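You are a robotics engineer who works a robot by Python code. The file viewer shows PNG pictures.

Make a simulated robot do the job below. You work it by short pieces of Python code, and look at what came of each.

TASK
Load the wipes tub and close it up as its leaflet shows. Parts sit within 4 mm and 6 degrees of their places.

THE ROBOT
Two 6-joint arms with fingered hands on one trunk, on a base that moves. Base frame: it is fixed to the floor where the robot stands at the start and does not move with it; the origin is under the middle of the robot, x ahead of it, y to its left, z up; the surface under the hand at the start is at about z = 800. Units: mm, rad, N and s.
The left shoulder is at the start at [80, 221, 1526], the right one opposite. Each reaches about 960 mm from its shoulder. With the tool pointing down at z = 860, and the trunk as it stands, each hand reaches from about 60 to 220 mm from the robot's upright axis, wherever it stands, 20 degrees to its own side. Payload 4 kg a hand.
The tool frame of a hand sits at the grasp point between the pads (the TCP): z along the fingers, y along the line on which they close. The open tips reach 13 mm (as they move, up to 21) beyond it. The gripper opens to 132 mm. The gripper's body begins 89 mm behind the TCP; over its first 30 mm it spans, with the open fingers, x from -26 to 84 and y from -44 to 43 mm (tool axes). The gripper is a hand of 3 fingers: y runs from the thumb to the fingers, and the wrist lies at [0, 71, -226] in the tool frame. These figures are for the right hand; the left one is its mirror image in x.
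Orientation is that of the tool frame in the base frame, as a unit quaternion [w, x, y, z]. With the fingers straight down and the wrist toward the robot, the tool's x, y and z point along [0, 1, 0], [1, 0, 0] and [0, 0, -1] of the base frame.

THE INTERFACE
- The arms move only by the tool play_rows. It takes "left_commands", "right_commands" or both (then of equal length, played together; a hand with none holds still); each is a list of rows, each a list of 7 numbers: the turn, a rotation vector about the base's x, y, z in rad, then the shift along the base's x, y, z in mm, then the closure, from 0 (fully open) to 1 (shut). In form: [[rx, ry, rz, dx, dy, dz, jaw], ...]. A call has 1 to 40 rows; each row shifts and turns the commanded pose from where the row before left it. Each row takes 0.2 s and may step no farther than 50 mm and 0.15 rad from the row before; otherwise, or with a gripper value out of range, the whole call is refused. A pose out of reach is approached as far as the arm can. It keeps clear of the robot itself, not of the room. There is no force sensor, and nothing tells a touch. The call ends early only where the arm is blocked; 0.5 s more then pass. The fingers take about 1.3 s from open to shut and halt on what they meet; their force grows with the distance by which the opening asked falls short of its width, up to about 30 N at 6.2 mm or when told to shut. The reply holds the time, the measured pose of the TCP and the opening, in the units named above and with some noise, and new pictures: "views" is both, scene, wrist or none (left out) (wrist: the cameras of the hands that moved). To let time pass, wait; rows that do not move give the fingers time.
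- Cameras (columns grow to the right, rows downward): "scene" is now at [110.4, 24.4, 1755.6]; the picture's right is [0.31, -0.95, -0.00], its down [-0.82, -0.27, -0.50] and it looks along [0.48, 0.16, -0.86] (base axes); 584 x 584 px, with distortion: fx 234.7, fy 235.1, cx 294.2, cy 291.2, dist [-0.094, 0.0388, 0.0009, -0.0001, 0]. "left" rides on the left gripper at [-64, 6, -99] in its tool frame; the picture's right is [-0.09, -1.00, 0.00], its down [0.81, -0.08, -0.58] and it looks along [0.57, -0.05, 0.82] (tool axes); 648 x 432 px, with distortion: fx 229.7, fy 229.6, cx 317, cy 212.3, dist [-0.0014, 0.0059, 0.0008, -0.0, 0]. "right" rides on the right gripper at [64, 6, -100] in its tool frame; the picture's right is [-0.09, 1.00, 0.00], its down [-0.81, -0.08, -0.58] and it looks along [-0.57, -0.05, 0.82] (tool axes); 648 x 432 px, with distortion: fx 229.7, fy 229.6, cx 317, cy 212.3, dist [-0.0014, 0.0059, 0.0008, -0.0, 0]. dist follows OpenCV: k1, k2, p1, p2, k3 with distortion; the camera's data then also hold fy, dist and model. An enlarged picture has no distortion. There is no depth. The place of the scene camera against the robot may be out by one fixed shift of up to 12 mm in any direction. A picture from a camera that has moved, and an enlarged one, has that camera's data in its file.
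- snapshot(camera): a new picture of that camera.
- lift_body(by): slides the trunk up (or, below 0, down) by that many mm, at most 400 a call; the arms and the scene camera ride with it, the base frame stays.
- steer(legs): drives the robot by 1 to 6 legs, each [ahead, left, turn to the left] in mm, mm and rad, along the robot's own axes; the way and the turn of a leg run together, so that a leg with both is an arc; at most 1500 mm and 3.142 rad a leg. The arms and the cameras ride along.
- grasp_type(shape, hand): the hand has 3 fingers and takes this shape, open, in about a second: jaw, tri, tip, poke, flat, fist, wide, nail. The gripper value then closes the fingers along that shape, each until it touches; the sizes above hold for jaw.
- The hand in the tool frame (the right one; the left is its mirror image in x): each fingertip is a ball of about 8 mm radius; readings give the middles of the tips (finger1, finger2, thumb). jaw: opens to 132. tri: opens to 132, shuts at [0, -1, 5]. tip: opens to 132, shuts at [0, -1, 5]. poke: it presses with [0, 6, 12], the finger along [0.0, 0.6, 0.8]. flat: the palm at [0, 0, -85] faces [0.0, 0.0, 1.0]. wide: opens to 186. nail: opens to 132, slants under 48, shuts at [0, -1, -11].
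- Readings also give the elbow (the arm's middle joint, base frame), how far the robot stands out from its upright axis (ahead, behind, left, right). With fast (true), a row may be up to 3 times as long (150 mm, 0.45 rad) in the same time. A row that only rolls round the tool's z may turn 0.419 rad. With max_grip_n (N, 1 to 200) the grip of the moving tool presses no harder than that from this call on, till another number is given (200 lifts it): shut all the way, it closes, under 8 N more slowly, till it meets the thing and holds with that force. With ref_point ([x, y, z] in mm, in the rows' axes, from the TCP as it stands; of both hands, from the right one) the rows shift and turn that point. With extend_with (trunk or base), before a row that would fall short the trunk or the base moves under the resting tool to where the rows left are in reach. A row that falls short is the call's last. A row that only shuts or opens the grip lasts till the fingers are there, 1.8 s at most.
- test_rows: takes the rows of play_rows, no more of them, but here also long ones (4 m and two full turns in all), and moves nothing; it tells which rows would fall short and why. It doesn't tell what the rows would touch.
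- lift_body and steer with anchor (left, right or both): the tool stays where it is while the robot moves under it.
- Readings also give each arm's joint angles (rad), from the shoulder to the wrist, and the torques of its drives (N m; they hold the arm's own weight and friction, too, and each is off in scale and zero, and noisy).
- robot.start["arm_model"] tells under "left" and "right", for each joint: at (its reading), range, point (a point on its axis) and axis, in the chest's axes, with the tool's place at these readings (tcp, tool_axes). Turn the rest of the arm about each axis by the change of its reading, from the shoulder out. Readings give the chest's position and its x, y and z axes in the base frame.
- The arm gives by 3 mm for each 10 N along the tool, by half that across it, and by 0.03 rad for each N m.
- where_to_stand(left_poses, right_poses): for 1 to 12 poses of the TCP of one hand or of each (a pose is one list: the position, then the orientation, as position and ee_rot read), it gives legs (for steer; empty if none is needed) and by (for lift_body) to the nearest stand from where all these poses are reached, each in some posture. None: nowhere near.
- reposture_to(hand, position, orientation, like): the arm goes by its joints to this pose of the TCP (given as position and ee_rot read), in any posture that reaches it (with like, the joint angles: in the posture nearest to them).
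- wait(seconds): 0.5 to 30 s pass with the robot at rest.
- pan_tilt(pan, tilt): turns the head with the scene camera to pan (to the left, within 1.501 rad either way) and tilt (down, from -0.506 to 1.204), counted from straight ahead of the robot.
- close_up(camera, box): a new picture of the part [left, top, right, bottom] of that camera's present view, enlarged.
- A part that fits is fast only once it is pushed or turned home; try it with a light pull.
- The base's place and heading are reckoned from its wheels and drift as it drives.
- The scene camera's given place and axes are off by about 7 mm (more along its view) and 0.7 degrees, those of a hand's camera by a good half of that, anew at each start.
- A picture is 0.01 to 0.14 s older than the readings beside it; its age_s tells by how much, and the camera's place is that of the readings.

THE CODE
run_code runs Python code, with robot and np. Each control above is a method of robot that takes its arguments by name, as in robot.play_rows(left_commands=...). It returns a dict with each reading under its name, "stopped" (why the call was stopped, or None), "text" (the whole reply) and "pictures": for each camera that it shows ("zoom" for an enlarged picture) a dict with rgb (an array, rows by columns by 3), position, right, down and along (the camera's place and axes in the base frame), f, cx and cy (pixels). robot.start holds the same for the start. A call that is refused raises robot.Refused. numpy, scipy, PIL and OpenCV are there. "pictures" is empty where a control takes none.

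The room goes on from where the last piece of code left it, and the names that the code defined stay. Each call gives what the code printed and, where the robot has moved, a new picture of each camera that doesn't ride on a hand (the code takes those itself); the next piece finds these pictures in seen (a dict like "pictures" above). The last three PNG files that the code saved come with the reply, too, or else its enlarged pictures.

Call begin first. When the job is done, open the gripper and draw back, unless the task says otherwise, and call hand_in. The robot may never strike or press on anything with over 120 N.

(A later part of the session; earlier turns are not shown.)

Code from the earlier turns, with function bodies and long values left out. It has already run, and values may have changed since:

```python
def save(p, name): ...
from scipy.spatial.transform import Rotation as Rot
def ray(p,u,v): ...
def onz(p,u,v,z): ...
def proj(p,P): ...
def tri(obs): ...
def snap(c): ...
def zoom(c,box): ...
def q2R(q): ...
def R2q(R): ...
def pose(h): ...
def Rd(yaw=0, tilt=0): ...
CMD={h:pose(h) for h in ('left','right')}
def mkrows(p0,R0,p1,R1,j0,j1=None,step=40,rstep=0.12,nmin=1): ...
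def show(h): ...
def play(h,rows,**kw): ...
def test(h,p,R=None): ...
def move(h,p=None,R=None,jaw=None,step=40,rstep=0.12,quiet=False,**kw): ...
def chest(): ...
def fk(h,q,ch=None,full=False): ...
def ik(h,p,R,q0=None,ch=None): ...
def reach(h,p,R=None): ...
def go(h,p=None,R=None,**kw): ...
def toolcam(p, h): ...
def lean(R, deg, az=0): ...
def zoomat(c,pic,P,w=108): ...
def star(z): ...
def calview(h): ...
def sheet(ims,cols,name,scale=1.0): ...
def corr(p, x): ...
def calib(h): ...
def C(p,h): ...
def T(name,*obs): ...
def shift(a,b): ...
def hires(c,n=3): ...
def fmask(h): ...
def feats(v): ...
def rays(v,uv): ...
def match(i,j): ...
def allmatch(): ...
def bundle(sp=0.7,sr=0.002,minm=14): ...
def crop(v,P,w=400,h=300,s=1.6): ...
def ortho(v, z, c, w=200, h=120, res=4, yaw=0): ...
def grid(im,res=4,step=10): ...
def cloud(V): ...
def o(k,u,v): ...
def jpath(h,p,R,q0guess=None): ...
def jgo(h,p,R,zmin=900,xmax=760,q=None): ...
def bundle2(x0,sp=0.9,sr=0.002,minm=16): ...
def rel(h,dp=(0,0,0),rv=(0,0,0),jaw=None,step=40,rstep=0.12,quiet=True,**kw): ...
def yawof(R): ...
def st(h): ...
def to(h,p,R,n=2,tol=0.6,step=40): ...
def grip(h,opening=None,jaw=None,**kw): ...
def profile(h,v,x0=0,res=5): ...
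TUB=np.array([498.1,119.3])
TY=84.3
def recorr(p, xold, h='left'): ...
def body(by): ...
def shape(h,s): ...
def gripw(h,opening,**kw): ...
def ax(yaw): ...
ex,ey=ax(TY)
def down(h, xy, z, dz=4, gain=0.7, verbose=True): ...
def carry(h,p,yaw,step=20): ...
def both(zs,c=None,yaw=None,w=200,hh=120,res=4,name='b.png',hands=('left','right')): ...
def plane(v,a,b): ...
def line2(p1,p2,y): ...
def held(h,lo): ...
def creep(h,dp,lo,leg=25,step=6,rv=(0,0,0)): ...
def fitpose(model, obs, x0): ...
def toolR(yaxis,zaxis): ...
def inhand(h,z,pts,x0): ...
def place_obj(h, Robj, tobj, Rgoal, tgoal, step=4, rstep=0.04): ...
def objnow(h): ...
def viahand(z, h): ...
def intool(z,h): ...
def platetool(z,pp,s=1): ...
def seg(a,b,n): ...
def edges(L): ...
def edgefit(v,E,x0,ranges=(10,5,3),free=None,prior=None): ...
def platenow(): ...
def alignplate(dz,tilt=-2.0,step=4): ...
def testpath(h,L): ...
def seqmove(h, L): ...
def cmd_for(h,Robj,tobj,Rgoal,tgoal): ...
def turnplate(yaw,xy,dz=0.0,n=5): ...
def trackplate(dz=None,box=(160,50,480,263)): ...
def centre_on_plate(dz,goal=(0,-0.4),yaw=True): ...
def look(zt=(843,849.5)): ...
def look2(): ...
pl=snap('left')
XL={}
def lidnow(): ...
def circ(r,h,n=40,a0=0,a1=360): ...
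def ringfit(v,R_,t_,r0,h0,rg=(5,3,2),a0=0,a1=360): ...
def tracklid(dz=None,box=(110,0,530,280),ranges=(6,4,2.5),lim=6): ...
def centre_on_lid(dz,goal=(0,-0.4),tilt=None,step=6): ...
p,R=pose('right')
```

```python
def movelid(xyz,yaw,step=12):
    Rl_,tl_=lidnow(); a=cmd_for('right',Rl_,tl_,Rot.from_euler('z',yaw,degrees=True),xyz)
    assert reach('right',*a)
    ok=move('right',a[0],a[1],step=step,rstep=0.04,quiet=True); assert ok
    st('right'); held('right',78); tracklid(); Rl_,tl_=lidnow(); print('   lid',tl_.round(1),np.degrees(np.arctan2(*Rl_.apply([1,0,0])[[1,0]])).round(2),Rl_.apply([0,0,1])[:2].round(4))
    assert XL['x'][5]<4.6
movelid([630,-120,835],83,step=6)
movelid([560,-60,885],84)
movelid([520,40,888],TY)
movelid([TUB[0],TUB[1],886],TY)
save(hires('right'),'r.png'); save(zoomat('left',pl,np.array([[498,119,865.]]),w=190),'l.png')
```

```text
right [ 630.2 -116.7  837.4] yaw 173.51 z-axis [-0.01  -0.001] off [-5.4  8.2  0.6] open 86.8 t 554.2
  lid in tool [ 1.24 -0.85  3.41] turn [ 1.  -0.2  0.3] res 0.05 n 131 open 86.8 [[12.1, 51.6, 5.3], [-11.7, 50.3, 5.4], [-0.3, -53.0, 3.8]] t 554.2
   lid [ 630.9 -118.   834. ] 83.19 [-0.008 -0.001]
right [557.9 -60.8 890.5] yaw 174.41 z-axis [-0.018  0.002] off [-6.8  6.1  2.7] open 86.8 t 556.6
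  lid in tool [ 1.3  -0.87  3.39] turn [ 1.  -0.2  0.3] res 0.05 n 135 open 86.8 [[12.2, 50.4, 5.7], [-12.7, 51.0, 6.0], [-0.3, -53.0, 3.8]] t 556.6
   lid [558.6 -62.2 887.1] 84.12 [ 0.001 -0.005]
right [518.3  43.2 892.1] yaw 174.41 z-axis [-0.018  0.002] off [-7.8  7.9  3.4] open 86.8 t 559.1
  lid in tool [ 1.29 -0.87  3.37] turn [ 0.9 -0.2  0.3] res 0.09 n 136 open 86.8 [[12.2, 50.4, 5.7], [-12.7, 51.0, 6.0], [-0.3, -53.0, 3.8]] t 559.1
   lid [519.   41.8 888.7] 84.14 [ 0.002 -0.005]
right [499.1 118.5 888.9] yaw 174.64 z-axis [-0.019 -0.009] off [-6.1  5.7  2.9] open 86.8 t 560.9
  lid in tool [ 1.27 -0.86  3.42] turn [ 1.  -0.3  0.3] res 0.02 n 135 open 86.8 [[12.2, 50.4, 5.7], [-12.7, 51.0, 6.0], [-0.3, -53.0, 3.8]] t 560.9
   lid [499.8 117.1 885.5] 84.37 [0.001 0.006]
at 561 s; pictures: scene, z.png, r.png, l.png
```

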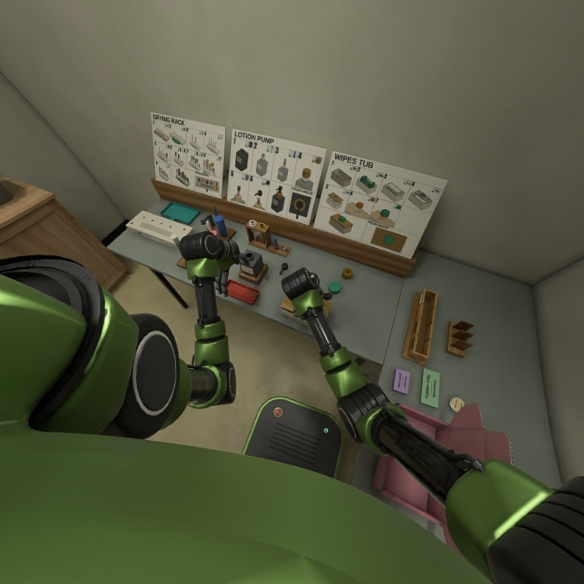

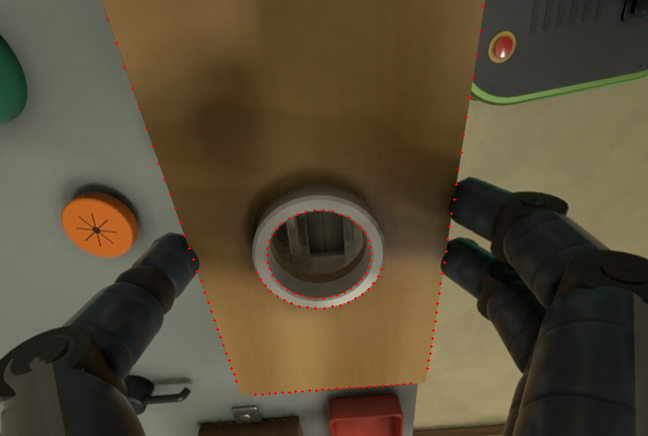

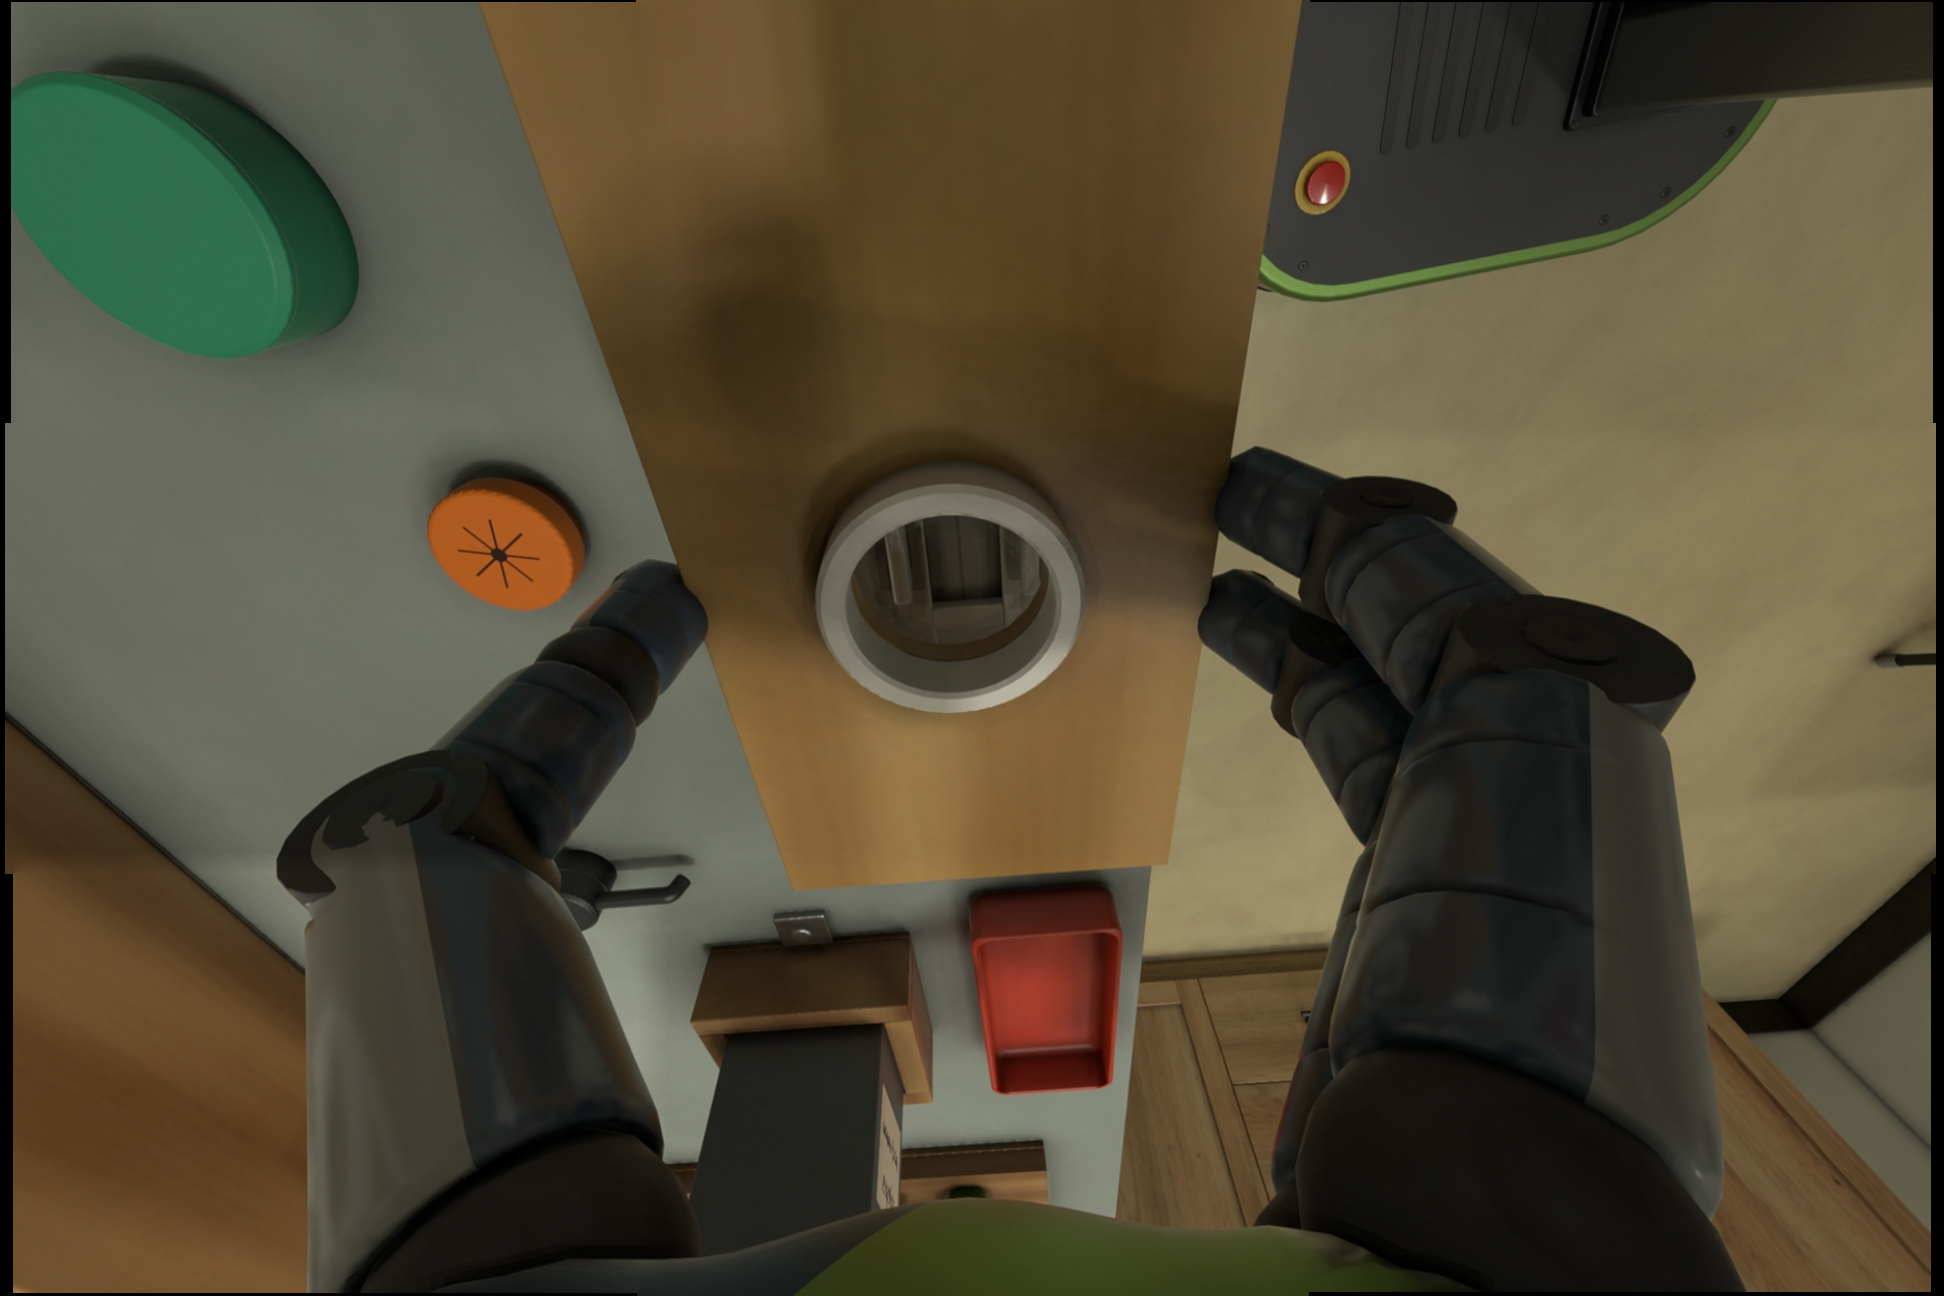

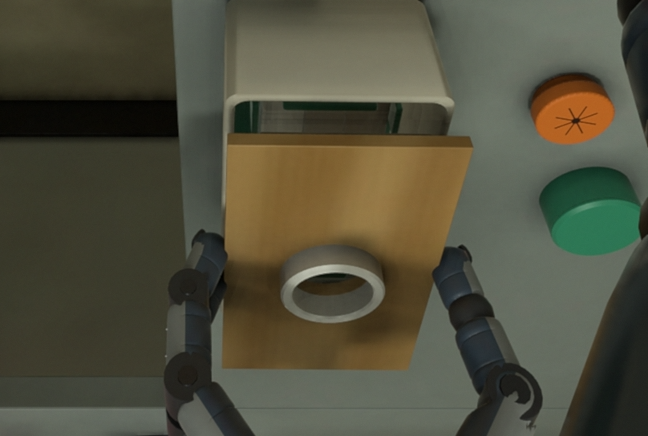

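```python
movelid([TUB[0]+0.5,TUB[1]-0.5,877],TY,step=4)
def lidlook():
    Rl_,tl_=lidnow()
    vl=C(zoomat('left',pl,np.array([np.r_[TUB[:2],868]+20*ex]),w=160),'left')
    sc=snap('scene'); vs=C(zoomat('scene',sc,np.array([np.r_[TUB[:2],862]]),w=98),'scene')
    sheet([grid(ortho(v,z_,TUB,200,120,4.5,TY),4.5) for v in (vl,vs) for z_ in (tl_[2],862)],2,'b.png'); save(vs,'s.png'); save(vl,'l.png')
    return vl,vs
vl,vs=lidlook()
```

```text
right [495.6 121.1 880.7] yaw 174.89 z-axis [-0.02 -0.01] off [-8.5  6.7  3.2] open 86.8 t 561.8
  lid in tool [ 1.27 -0.87  3.42] turn [ 1.  -0.3  0.3] res 0.03 n 135 open 86.8 [[12.2, 50.4, 5.7], [-12.7, 51.0, 6.0], [-0.3, -53.0, 3.8]] t 561.8
   lid [496.3 119.7 877.3] 84.62 [0.003 0.007]
at 562 s; pictures: scene, b.png, s.png, l.png
```

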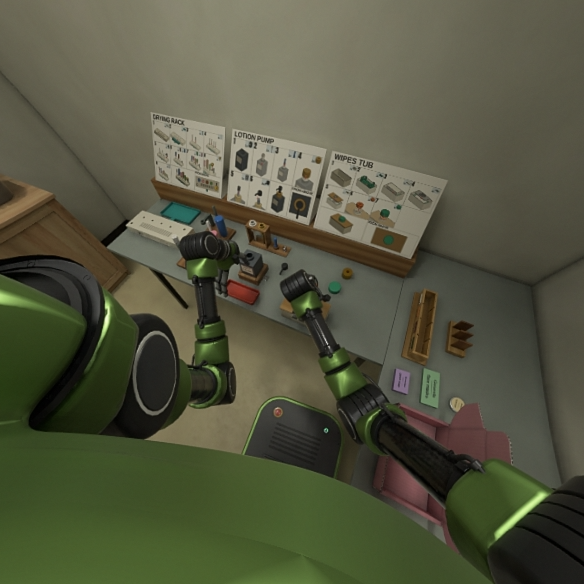

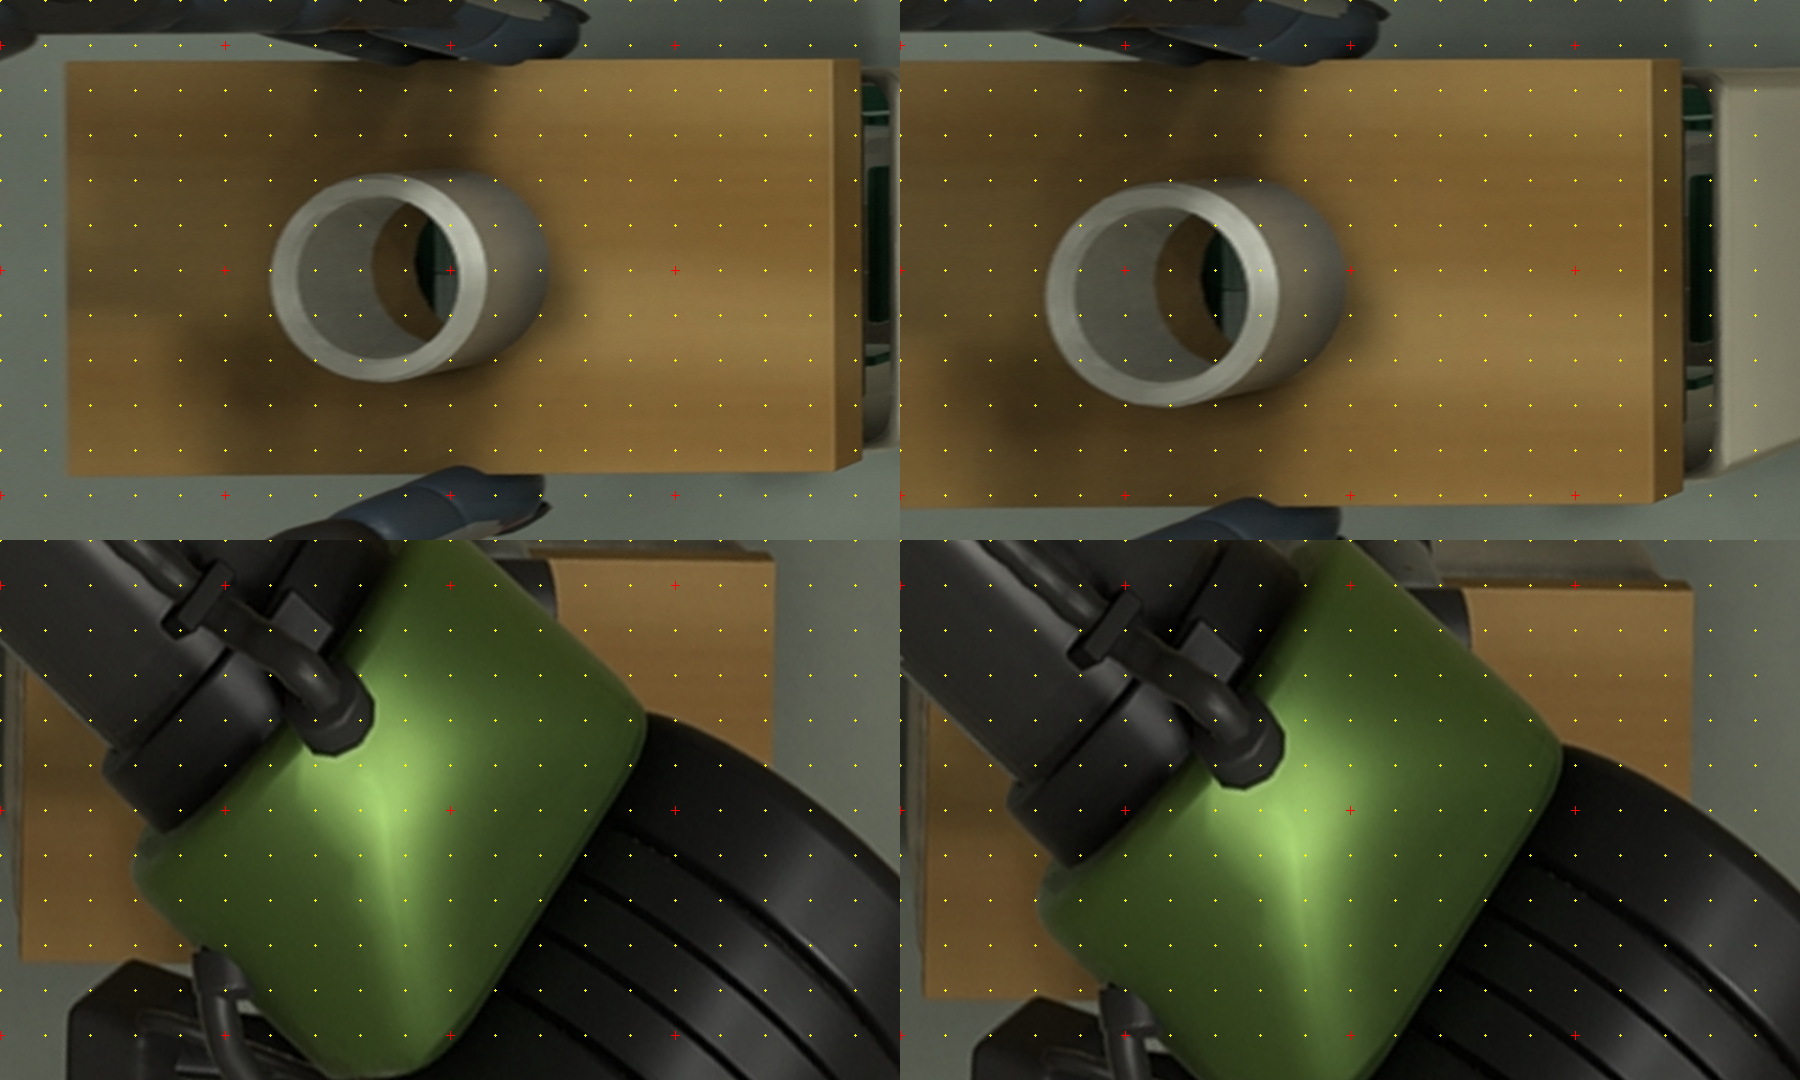

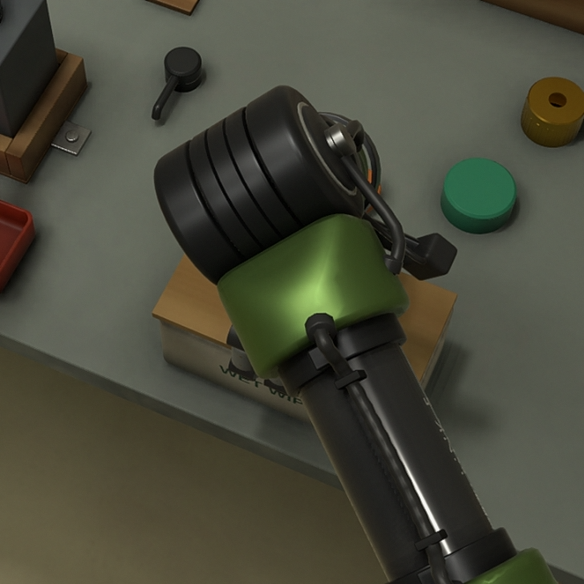

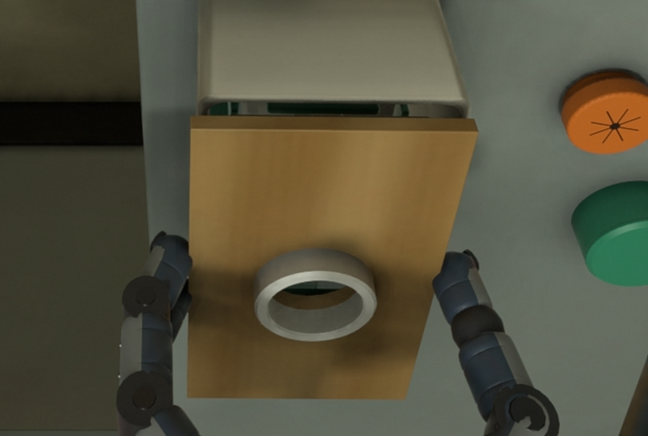

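```python
Rl_,tl_=lidnow()
n=Rl_.apply([0,0,1]); rv=np.cross(n,[0,0,1])+[0,0,np.radians(-0.3)]
rel('right',-1.7*ey-0.4*ex+[0,0,-4],rv=rv,step=2); st('right'); tracklid(); print(lidnow()[1],lidnow()[0].apply([0,0,1]))
def lidlook(zl=None):
    Rl_,tl_=lidnow(); zl=tl_[2] if zl is None else zl
    vl=C(zoomat('left',pl,np.array([np.r_[TUB[:2],868]+20*ex]),w=160),'left')
    v2=C(zoomat('left',pl,np.array([np.r_[TUB[:2],864]+83*ex]),w=90),'left')
    sheet([grid(ortho(vl,z_,TUB,200,120,4.5,TY),4.5) for z_ in (zl,862)],2,'b.png'); save(v2,'l.png')
    return vl,v2
vl,v2=lidlook()
```

```text
right [498.4 120.6 877. ] yaw 174.32 z-axis [-0.013  0.002] off [-7.3  6.7  3.5] open 86.8 t 562.7
  lid in tool [ 1.29 -0.87  3.45] turn [ 1.  -0.3  0.3] res 0.02 n 136 open 86.8 [[12.2, 50.4, 5.7], [-12.7, 51.0, 6.0], [-0.3, -53.0, 3.8]] t 562.7
[499.095 119.233 873.54 ] [-0.005 -0.005  1.   ]
at 563 s; pictures: scene, z.png, b.png, l.png
```

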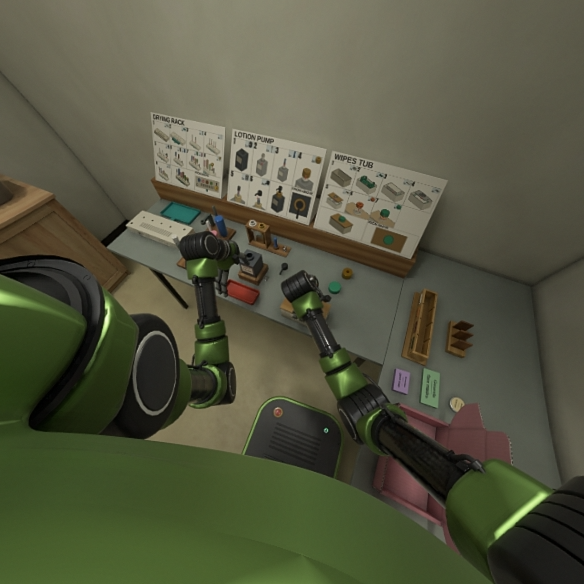

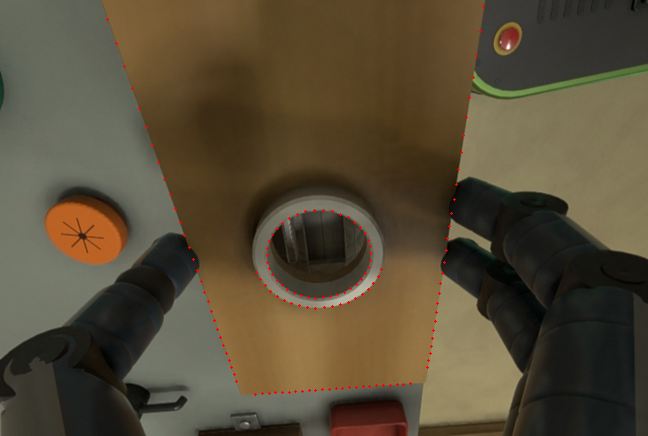

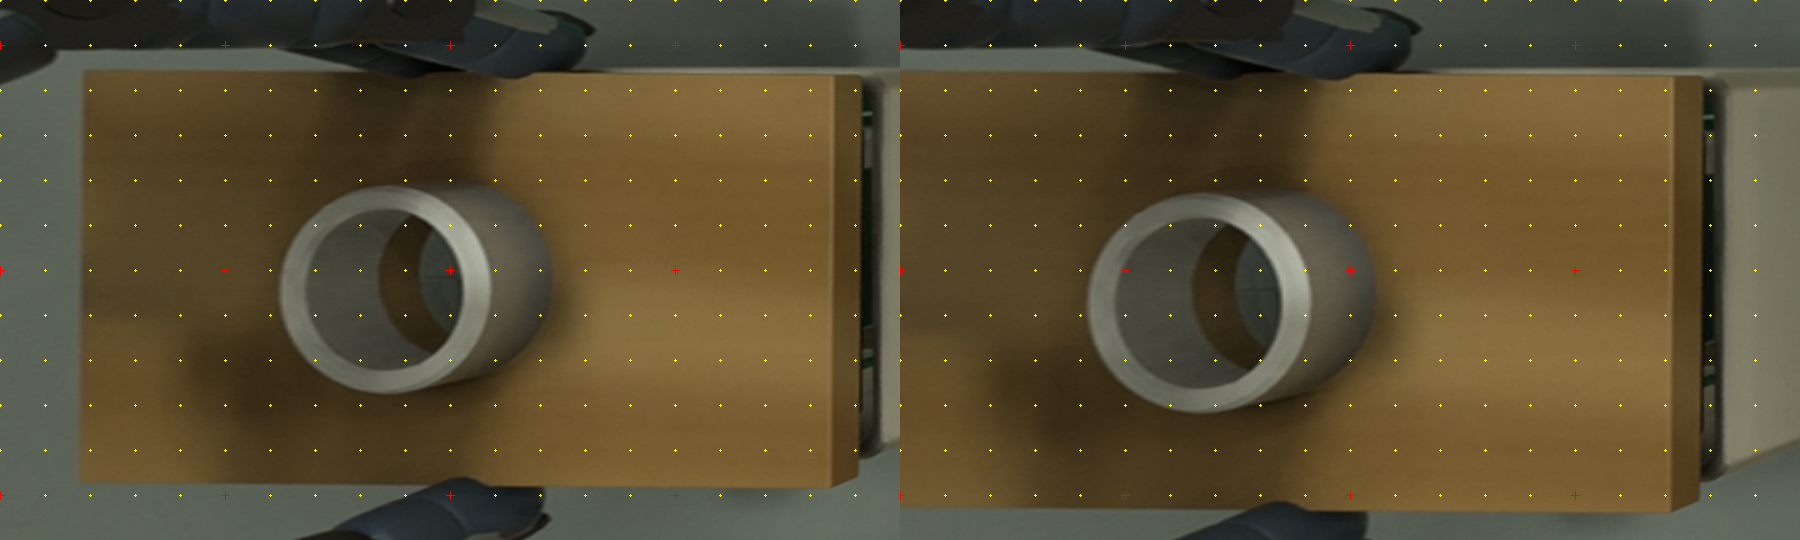

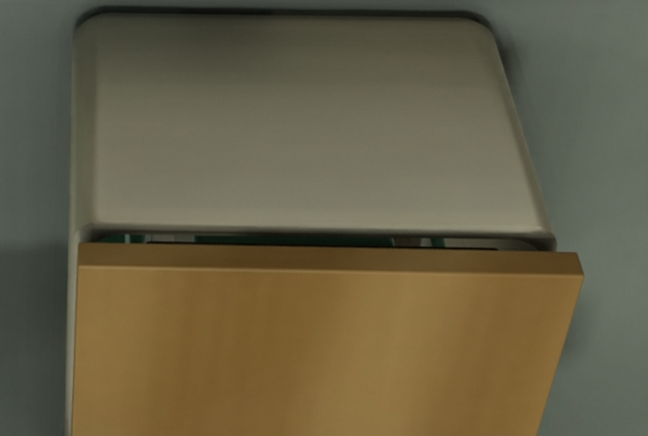

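```python
rel('right',1.0*ey-0.8*ex+[0,0,-1.5],rv=[0,0,np.radians(0.2)],step=1); st('right'); tracklid(); print(lidnow()[1],lidnow()[0].apply([0,0,1]))
vl,v2=lidlook()
```

```text
right [496.5 120.2 874.1] yaw 174.41 z-axis [-0.014  0.001] off [-8.1  7.   2.1] open 87.1 t 563.6
  lid in tool [ 1.22 -1.09  3.44] turn [ 1.  -0.   0.1] res 0.01 n 137 open 87.1 [[12.2, 50.4, 5.7], [-12.7, 51.0, 6.0], [-0.4, -53.4, 4.4]] t 563.6
[497.421 118.879 870.649] [-0.004  0.001  1.   ]
at 564 s; pictures: scene, z.png, b.png, l.png
```

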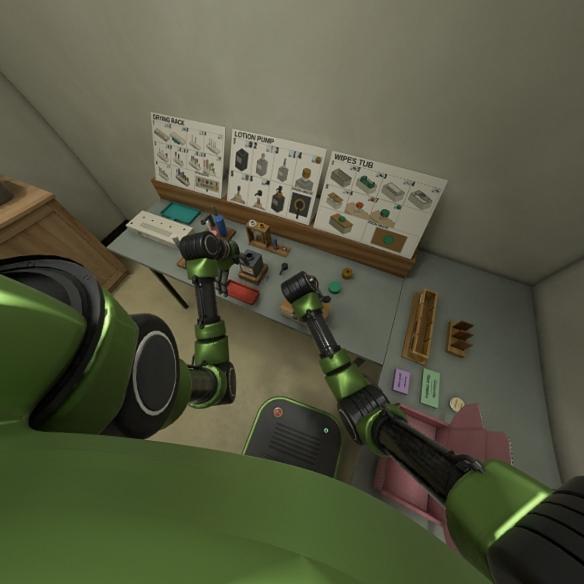

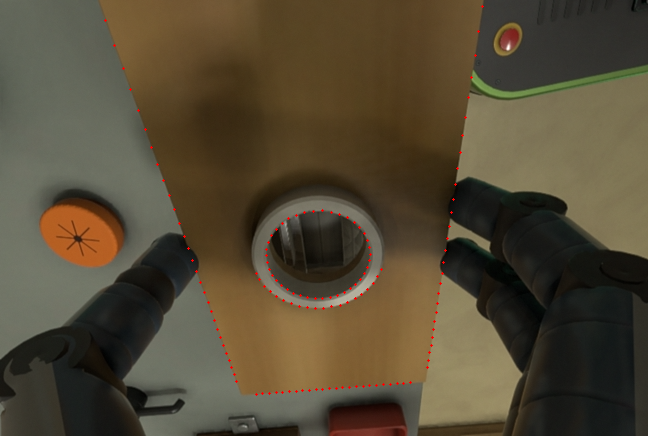

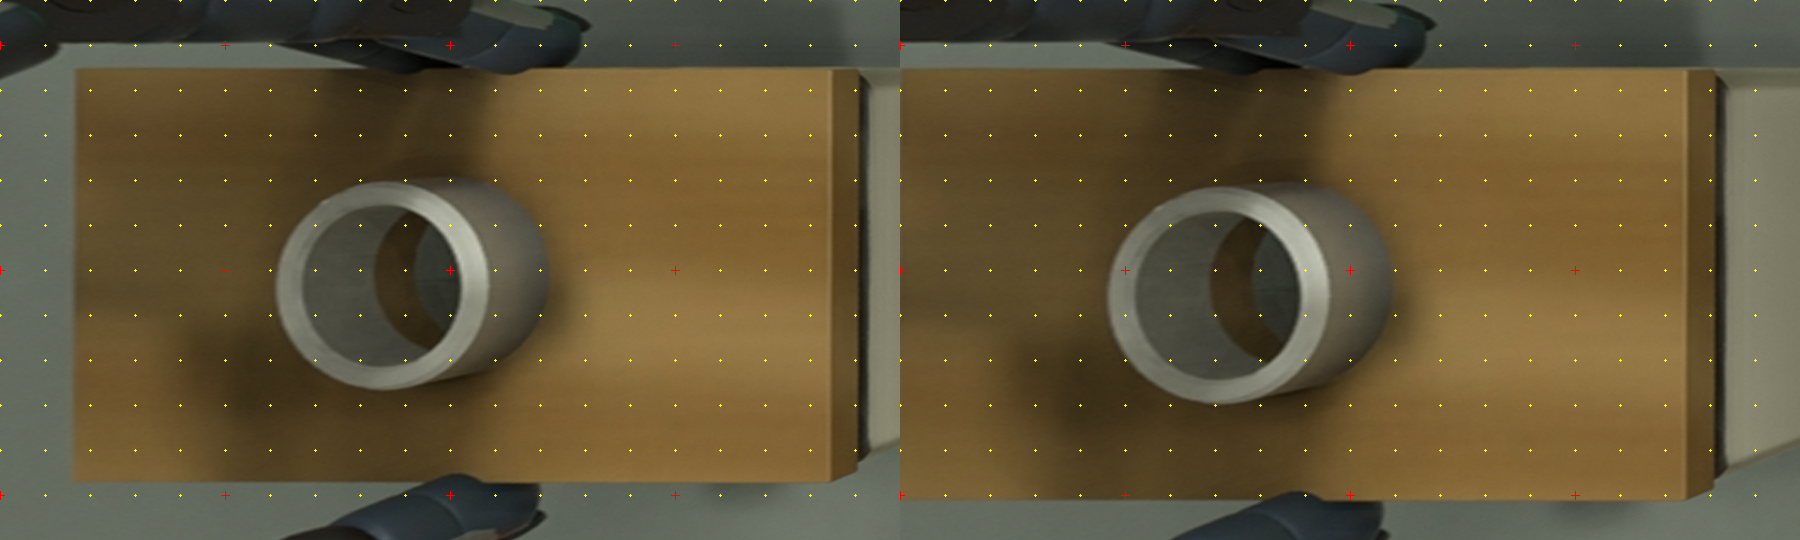

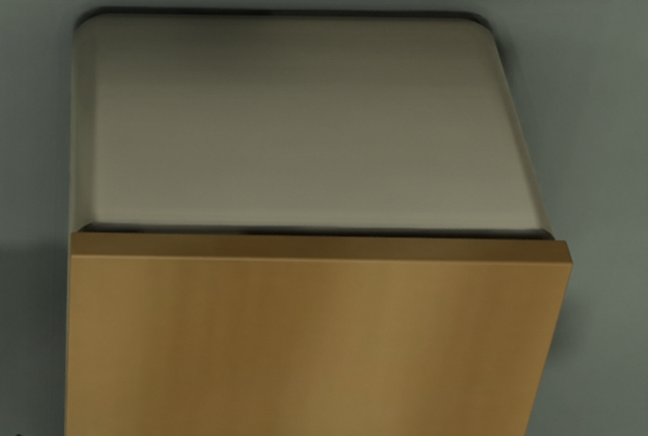

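```python
ims=[]
for i in range(3):
    rel('right',[0,0,-1.8],step=1); st('right'); tracklid(); print(lidnow()[1],lidnow()[0].apply([0,0,1]))
    ims.append(zoomat('left',pl,np.array([np.r_[TUB[:2],864]+83*ex]),w=90)['rgb'])
    if XL['x'][5]<2.2: break
vl,v2=lidlook(); sheet(ims,3,'l.png')
```

```text
right [497.1 119.9 871.5] yaw 174.41 z-axis [-0.014  0.001] off [-7.5  6.7  1.3] open 87.1 t 564.2
  lid in tool [ 1.2  -1.14  3.35] turn [1.  0.5 0. ] res 0.02 n 137 open 87.1 [[12.2, 50.4, 5.7], [-12.7, 51.0, 6.0], [-0.4, -53.4, 4.4]] t 564.2
[498.073 118.595 868.132] [-0.002  0.01   1.   ]
right [497.6 120.8 871.3] yaw 174.32 z-axis [-0.017  0.001] off [-7.   7.6  2.9] open 87.1 t 565.1
  lid in tool [ 1.35 -0.91  3.28] turn [ 0.9 -0.1  0.2] res 0.02 n 136 open 87.1 [[12.2, 50.4, 5.7], [-12.7, 51.0, 6.0], [0.1, -53.1, 4.6]] t 565.1
[498.315 119.371 868.01 ] [ 0.    -0.001  1.   ]
right [497.5 121.  870.9] yaw 174.32 z-axis [-0.014  0.001] off [-7.1  7.8  4.3] open 87.1 t 565.6
  lid in tool [ 1.53 -0.96  2.99] turn [ 0.9 -0.1  0.2] res 0.02 n 136 open 87.1 [[12.2, 50.4, 5.7], [-12.7, 51.0, 6.0], [0.0, -53.4, 4.1]] t 565.6
[498.265 119.384 867.894] [-0.002 -0.001  1.   ]
at 566 s; pictures: scene, z.png, b.png, l.png
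```

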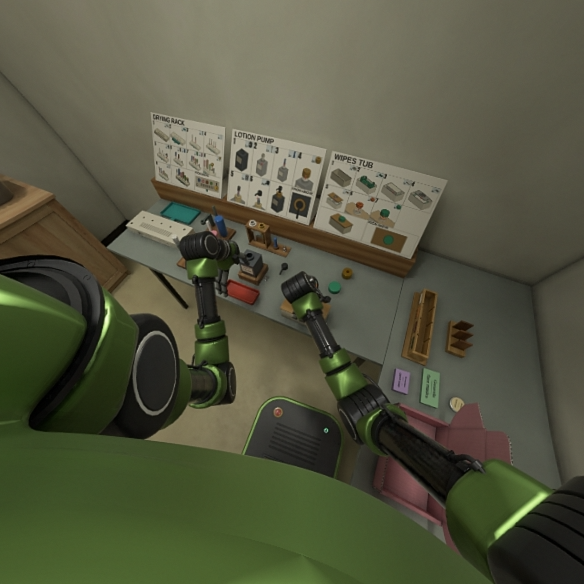

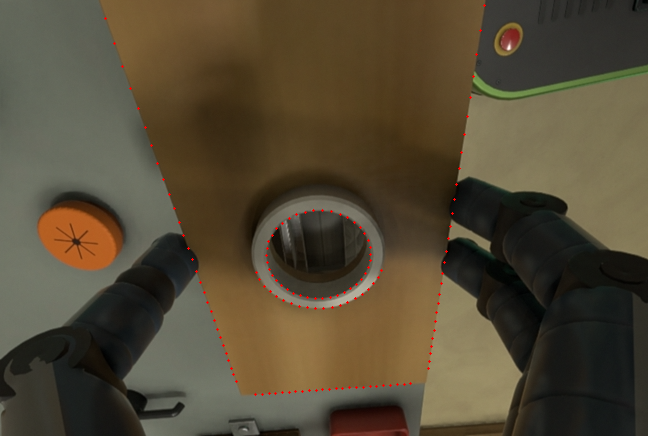

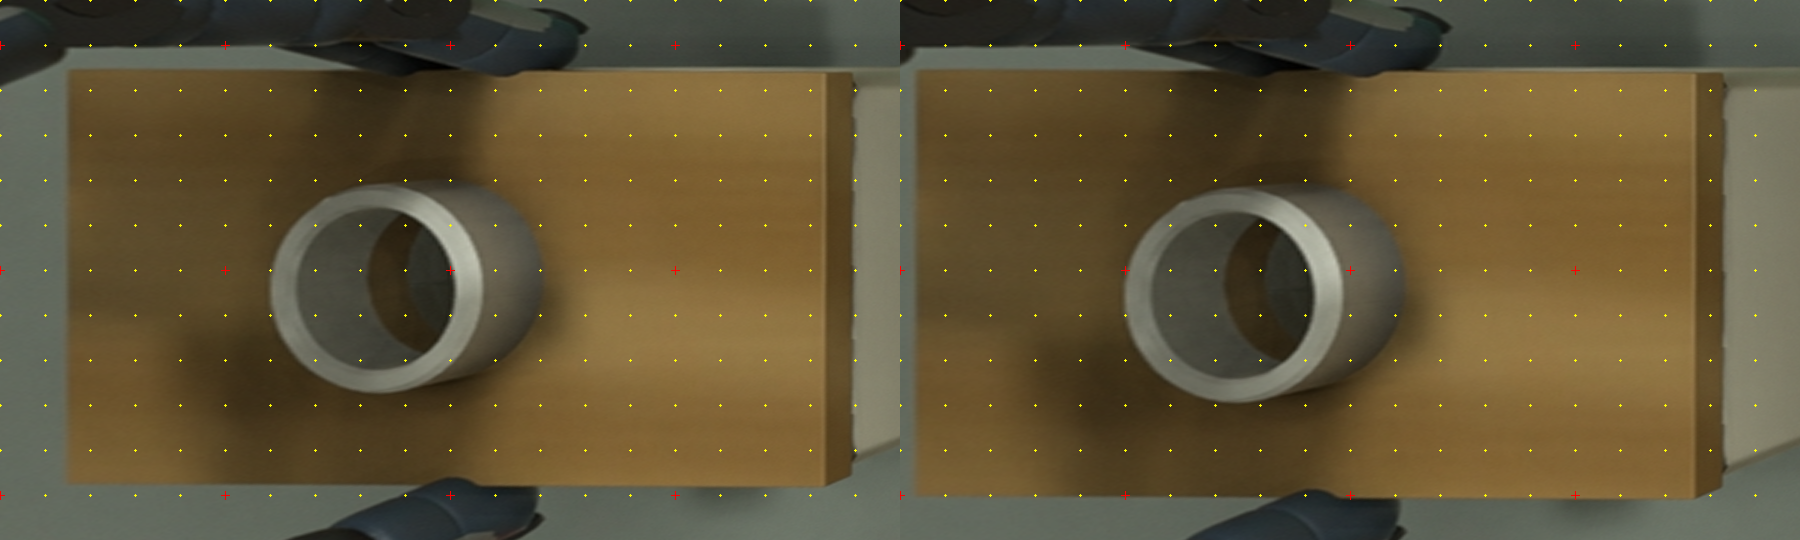

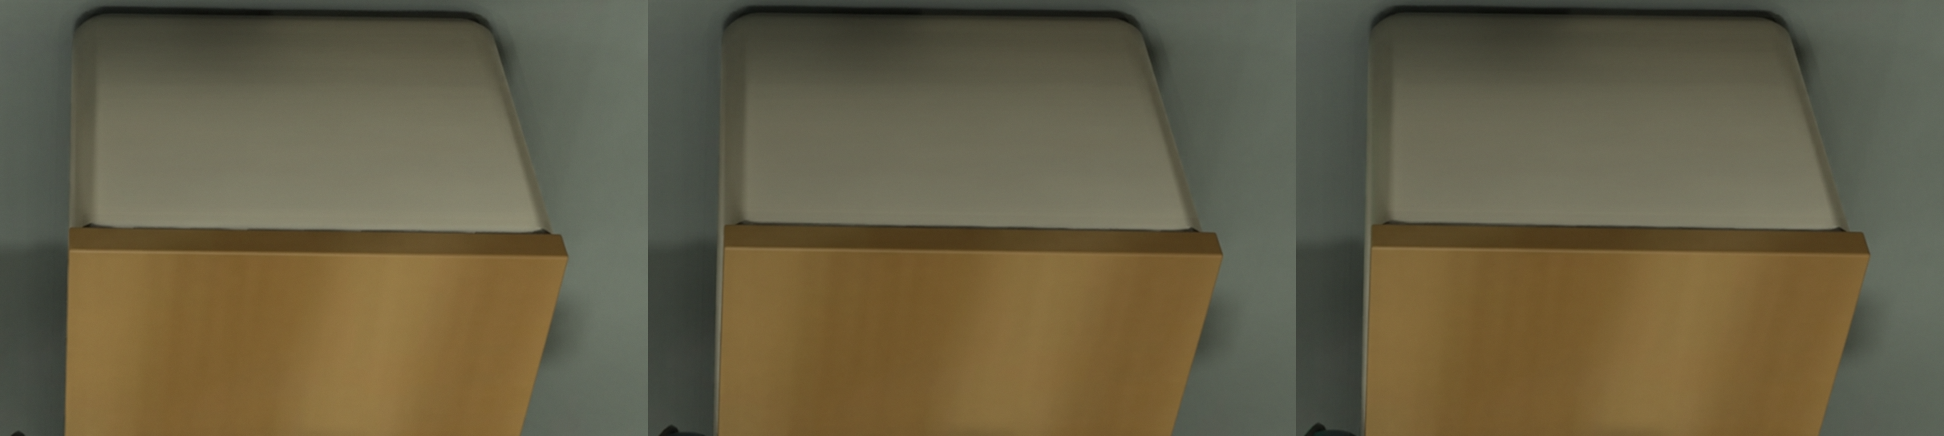

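```python
rel('right',[0,0,2.0],step=1)
grip('right',104); tracklid(); print(lidnow()[1],lidnow()[0].apply([0,0,1]))
rel('right',[0,0,30],step=10); XL['x'][5]+=30; st('right')
try: tracklid(ranges=(12,6,3)); print(lidnow()[1],lidnow()[0].apply([0,0,1]))
except Exception as e: print(e)
sc=snap('scene')
a=zoom('scene',[325,150,395,220]); b=zoom('scene',[315,195,385,265]); c=zoom('scene',[370,195,440,265]); d=zoom('scene',[380,155,450,225])
sheet([a['rgb'],d['rgb'],b['rgb'],c['rgb']],2,'s.png')
save(zoomat('left',pl,np.array([[498,119,850.]]),w=170),'l.png')
```

```text
jaw 0.211 open 105.3 [[12.6, 59.9, 5.4], [-11.6, 59.3, 6.4], [-0.6, -62.1, 4.6]]
  lid in tool [ 1.78 -1.17  2.01] turn [ 0.9 -0.1  0.2] res 0.02 n 139 open 105.3 [[12.6, 59.9, 5.4], [-11.6, 59.3, 6.4], [-0.6, -62.1, 4.6]] t 567.7
[498.764 119.113 868.173] [-0.001 -0.001  1.   ]
right [496.9 119.2 900.6] yaw 174.32 z-axis [-0.013  0.002] off [-7.7  6.   2. ] open 105.0 t 568.7
  lid in tool [ 1.26 -1.4  30.74] turn [0.8 0.1 0.2] res 0.17 n 138 open 105.0 [[12.6, 59.9, 5.4], [-11.6, 59.3, 6.4], [-0.6, -62.1, 4.6]] t 568.7
[497.779 117.867 869.849] [-0.001  0.001  1.   ]
at 569 s; pictures: scene, z.png, s.png, l.png
```

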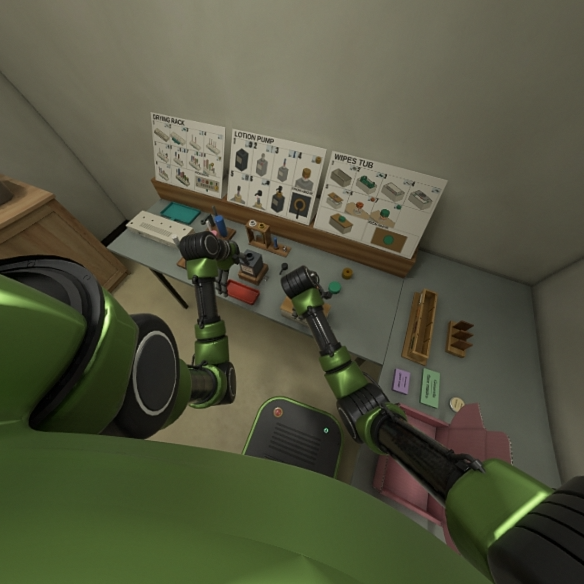

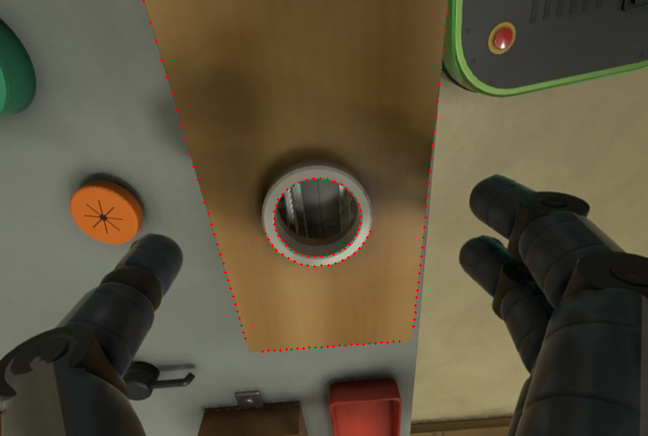

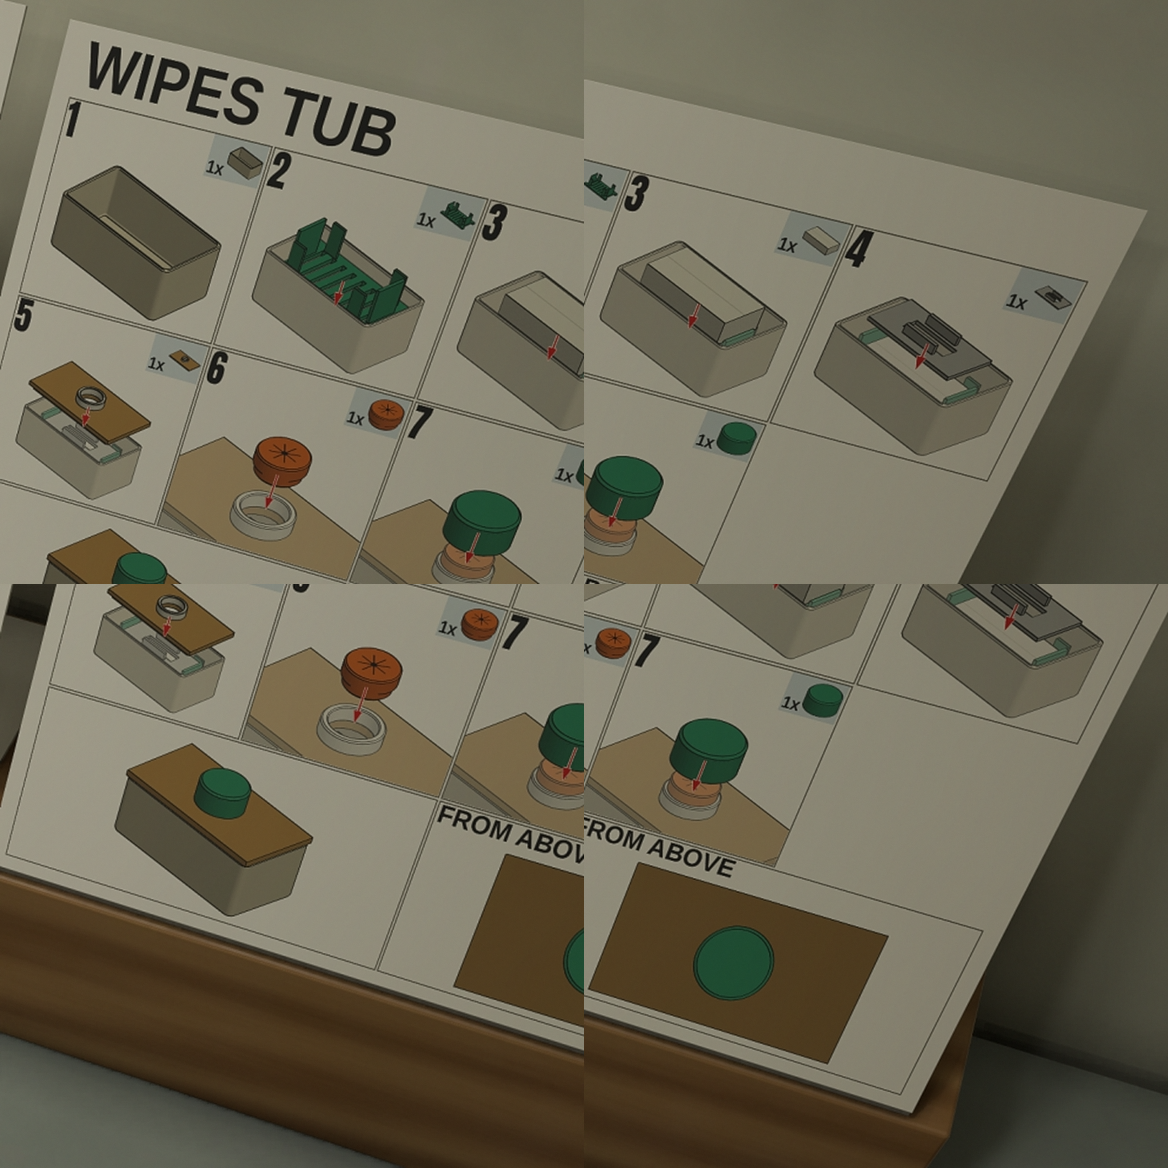

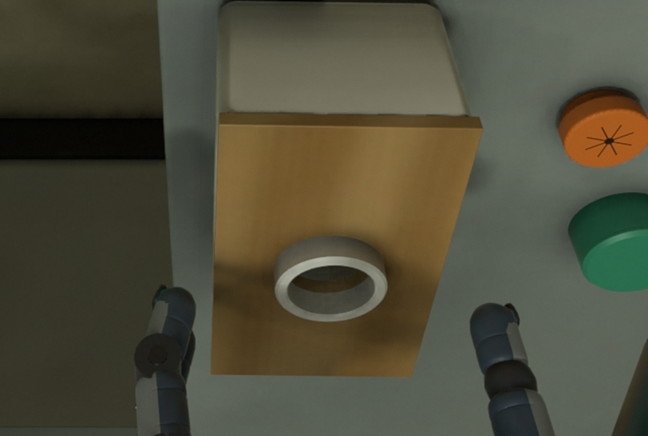

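```python
grip('right',62)
edge=lambda: zoomat('left',pl,np.array([np.r_[TUB[:2],864]+83*ex]),w=90)['rgb']
ims=[edge()]
tracklid()
centre_on_lid(20,step=6)
centre_on_lid(14.5,step=2)
for i in range(4):
    rel('right',[0,0,-2],step=1); st('right'); tracklid()
ims.append(edge())
save(zoomat('left',pl,np.array([[498,119,870.]]),w=170),'l.png')
rel('right',[0,0,25],step=6); st('right'); ims.append(edge()); sheet(ims,3,'b.png')
```

```text
jaw 0.530 open 61.9 [[12.2, 39.2, 5.0], [-12.7, 38.8, 5.2], [0.5, -39.5, 3.8]]
  lid in tool [ 1.19 -1.81 31.06] turn [ 0.7 -0.   0.2] res 0.03 n 127 open 61.9 [[12.2, 39.2, 5.0], [-12.7, 38.8, 5.2], [0.5, -39.5, 3.8]] t 570.3
right [498.5 118.3 889.3] yaw 174.32 z-axis [-0.014  0.001] off [-7.3  6.4  1.8] open 62.5 t 571.4
  lid in tool [-0.53 -0.44 20.66] turn [ 0.7 -0.2  0.2] res 0.04 n 128 open 62.5 [[12.2, 39.2, 5.0], [-12.7, 38.8, 5.2], [-0.1, -41.3, 4.3]] t 571.4
right [498.8 119.3 884.9] yaw 174.32 z-axis [-0.014  0.001] off [-7.   6.9  3.5] open 62.5 t 572.4
  lid in tool [ 0.44 -0.3  15.63] turn [ 0.7 -0.1  0.1] res 0.03 n 130 open 62.5 [[12.2, 39.2, 5.0], [-12.7, 38.8, 5.2], [-0.6, -39.9, 3.2]] t 572.4
right [499.2 119.4 884.7] yaw 174.25 z-axis [-0.011  0.001] off [-6.6  7.   5.3] open 62.4 t 572.9
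  lid in tool [ 0.64 -0.16 15.41] turn [ 0.7 -0.1  0.1] res 0.04 n 130 open 62.4 [[12.2, 39.2, 5.0], [-12.7, 38.8, 5.2], [-0.6, -39.9, 3.2]] t 572.9
right [499.3 119.4 884.1] yaw 174.32 z-axis [-0.005  0.003] off [-6.5  7.   6.7] open 61.8 t 573.6
  lid in tool [ 0.61  0.56 14.89] turn [ 0.3 -0.   0.1] res 0.04 n 131 open 61.8 [[12.2, 39.2, 5.0], [-12.7, 38.8, 5.2], [-0.6, -39.9, 3.2]] t 573.6
right [499.4 119.4 883.9] yaw 174.32 z-axis [-0.005  0.003] off [-6.4  7.   8.5] open 61.9 t 574.1
  lid in tool [ 0.58  0.71 14.79] turn [0.3 0.  0.2] res 0.02 n 131 open 61.9 [[12.2, 39.2, 5.0], [-12.7, 38.8, 5.2], [-0.6, -39.9, 3.2]] t 574.1
right [499.3 119.4 884. ] yaw 174.32 z-axis [-0.008  0.003] off [-6.5  7.  10.6] open 61.8 t 574.6
  lid in tool [ 0.65  0.58 14.53] turn [0.3 0.  0.1] res 0.04 n 130 open 61.8 [[12.2, 39.2, 5.0], [-12.7, 38.8, 5.2], [-0.6, -39.9, 3.2]] t 574.6
right [499.1 120.1 899.7] yaw 174.32 z-axis [-0.014  0.001] off [-6.7  7.7  1.3] open 61.9 t 576.1
at 576 s; pictures: scene, z.png, l.png, b.png
```

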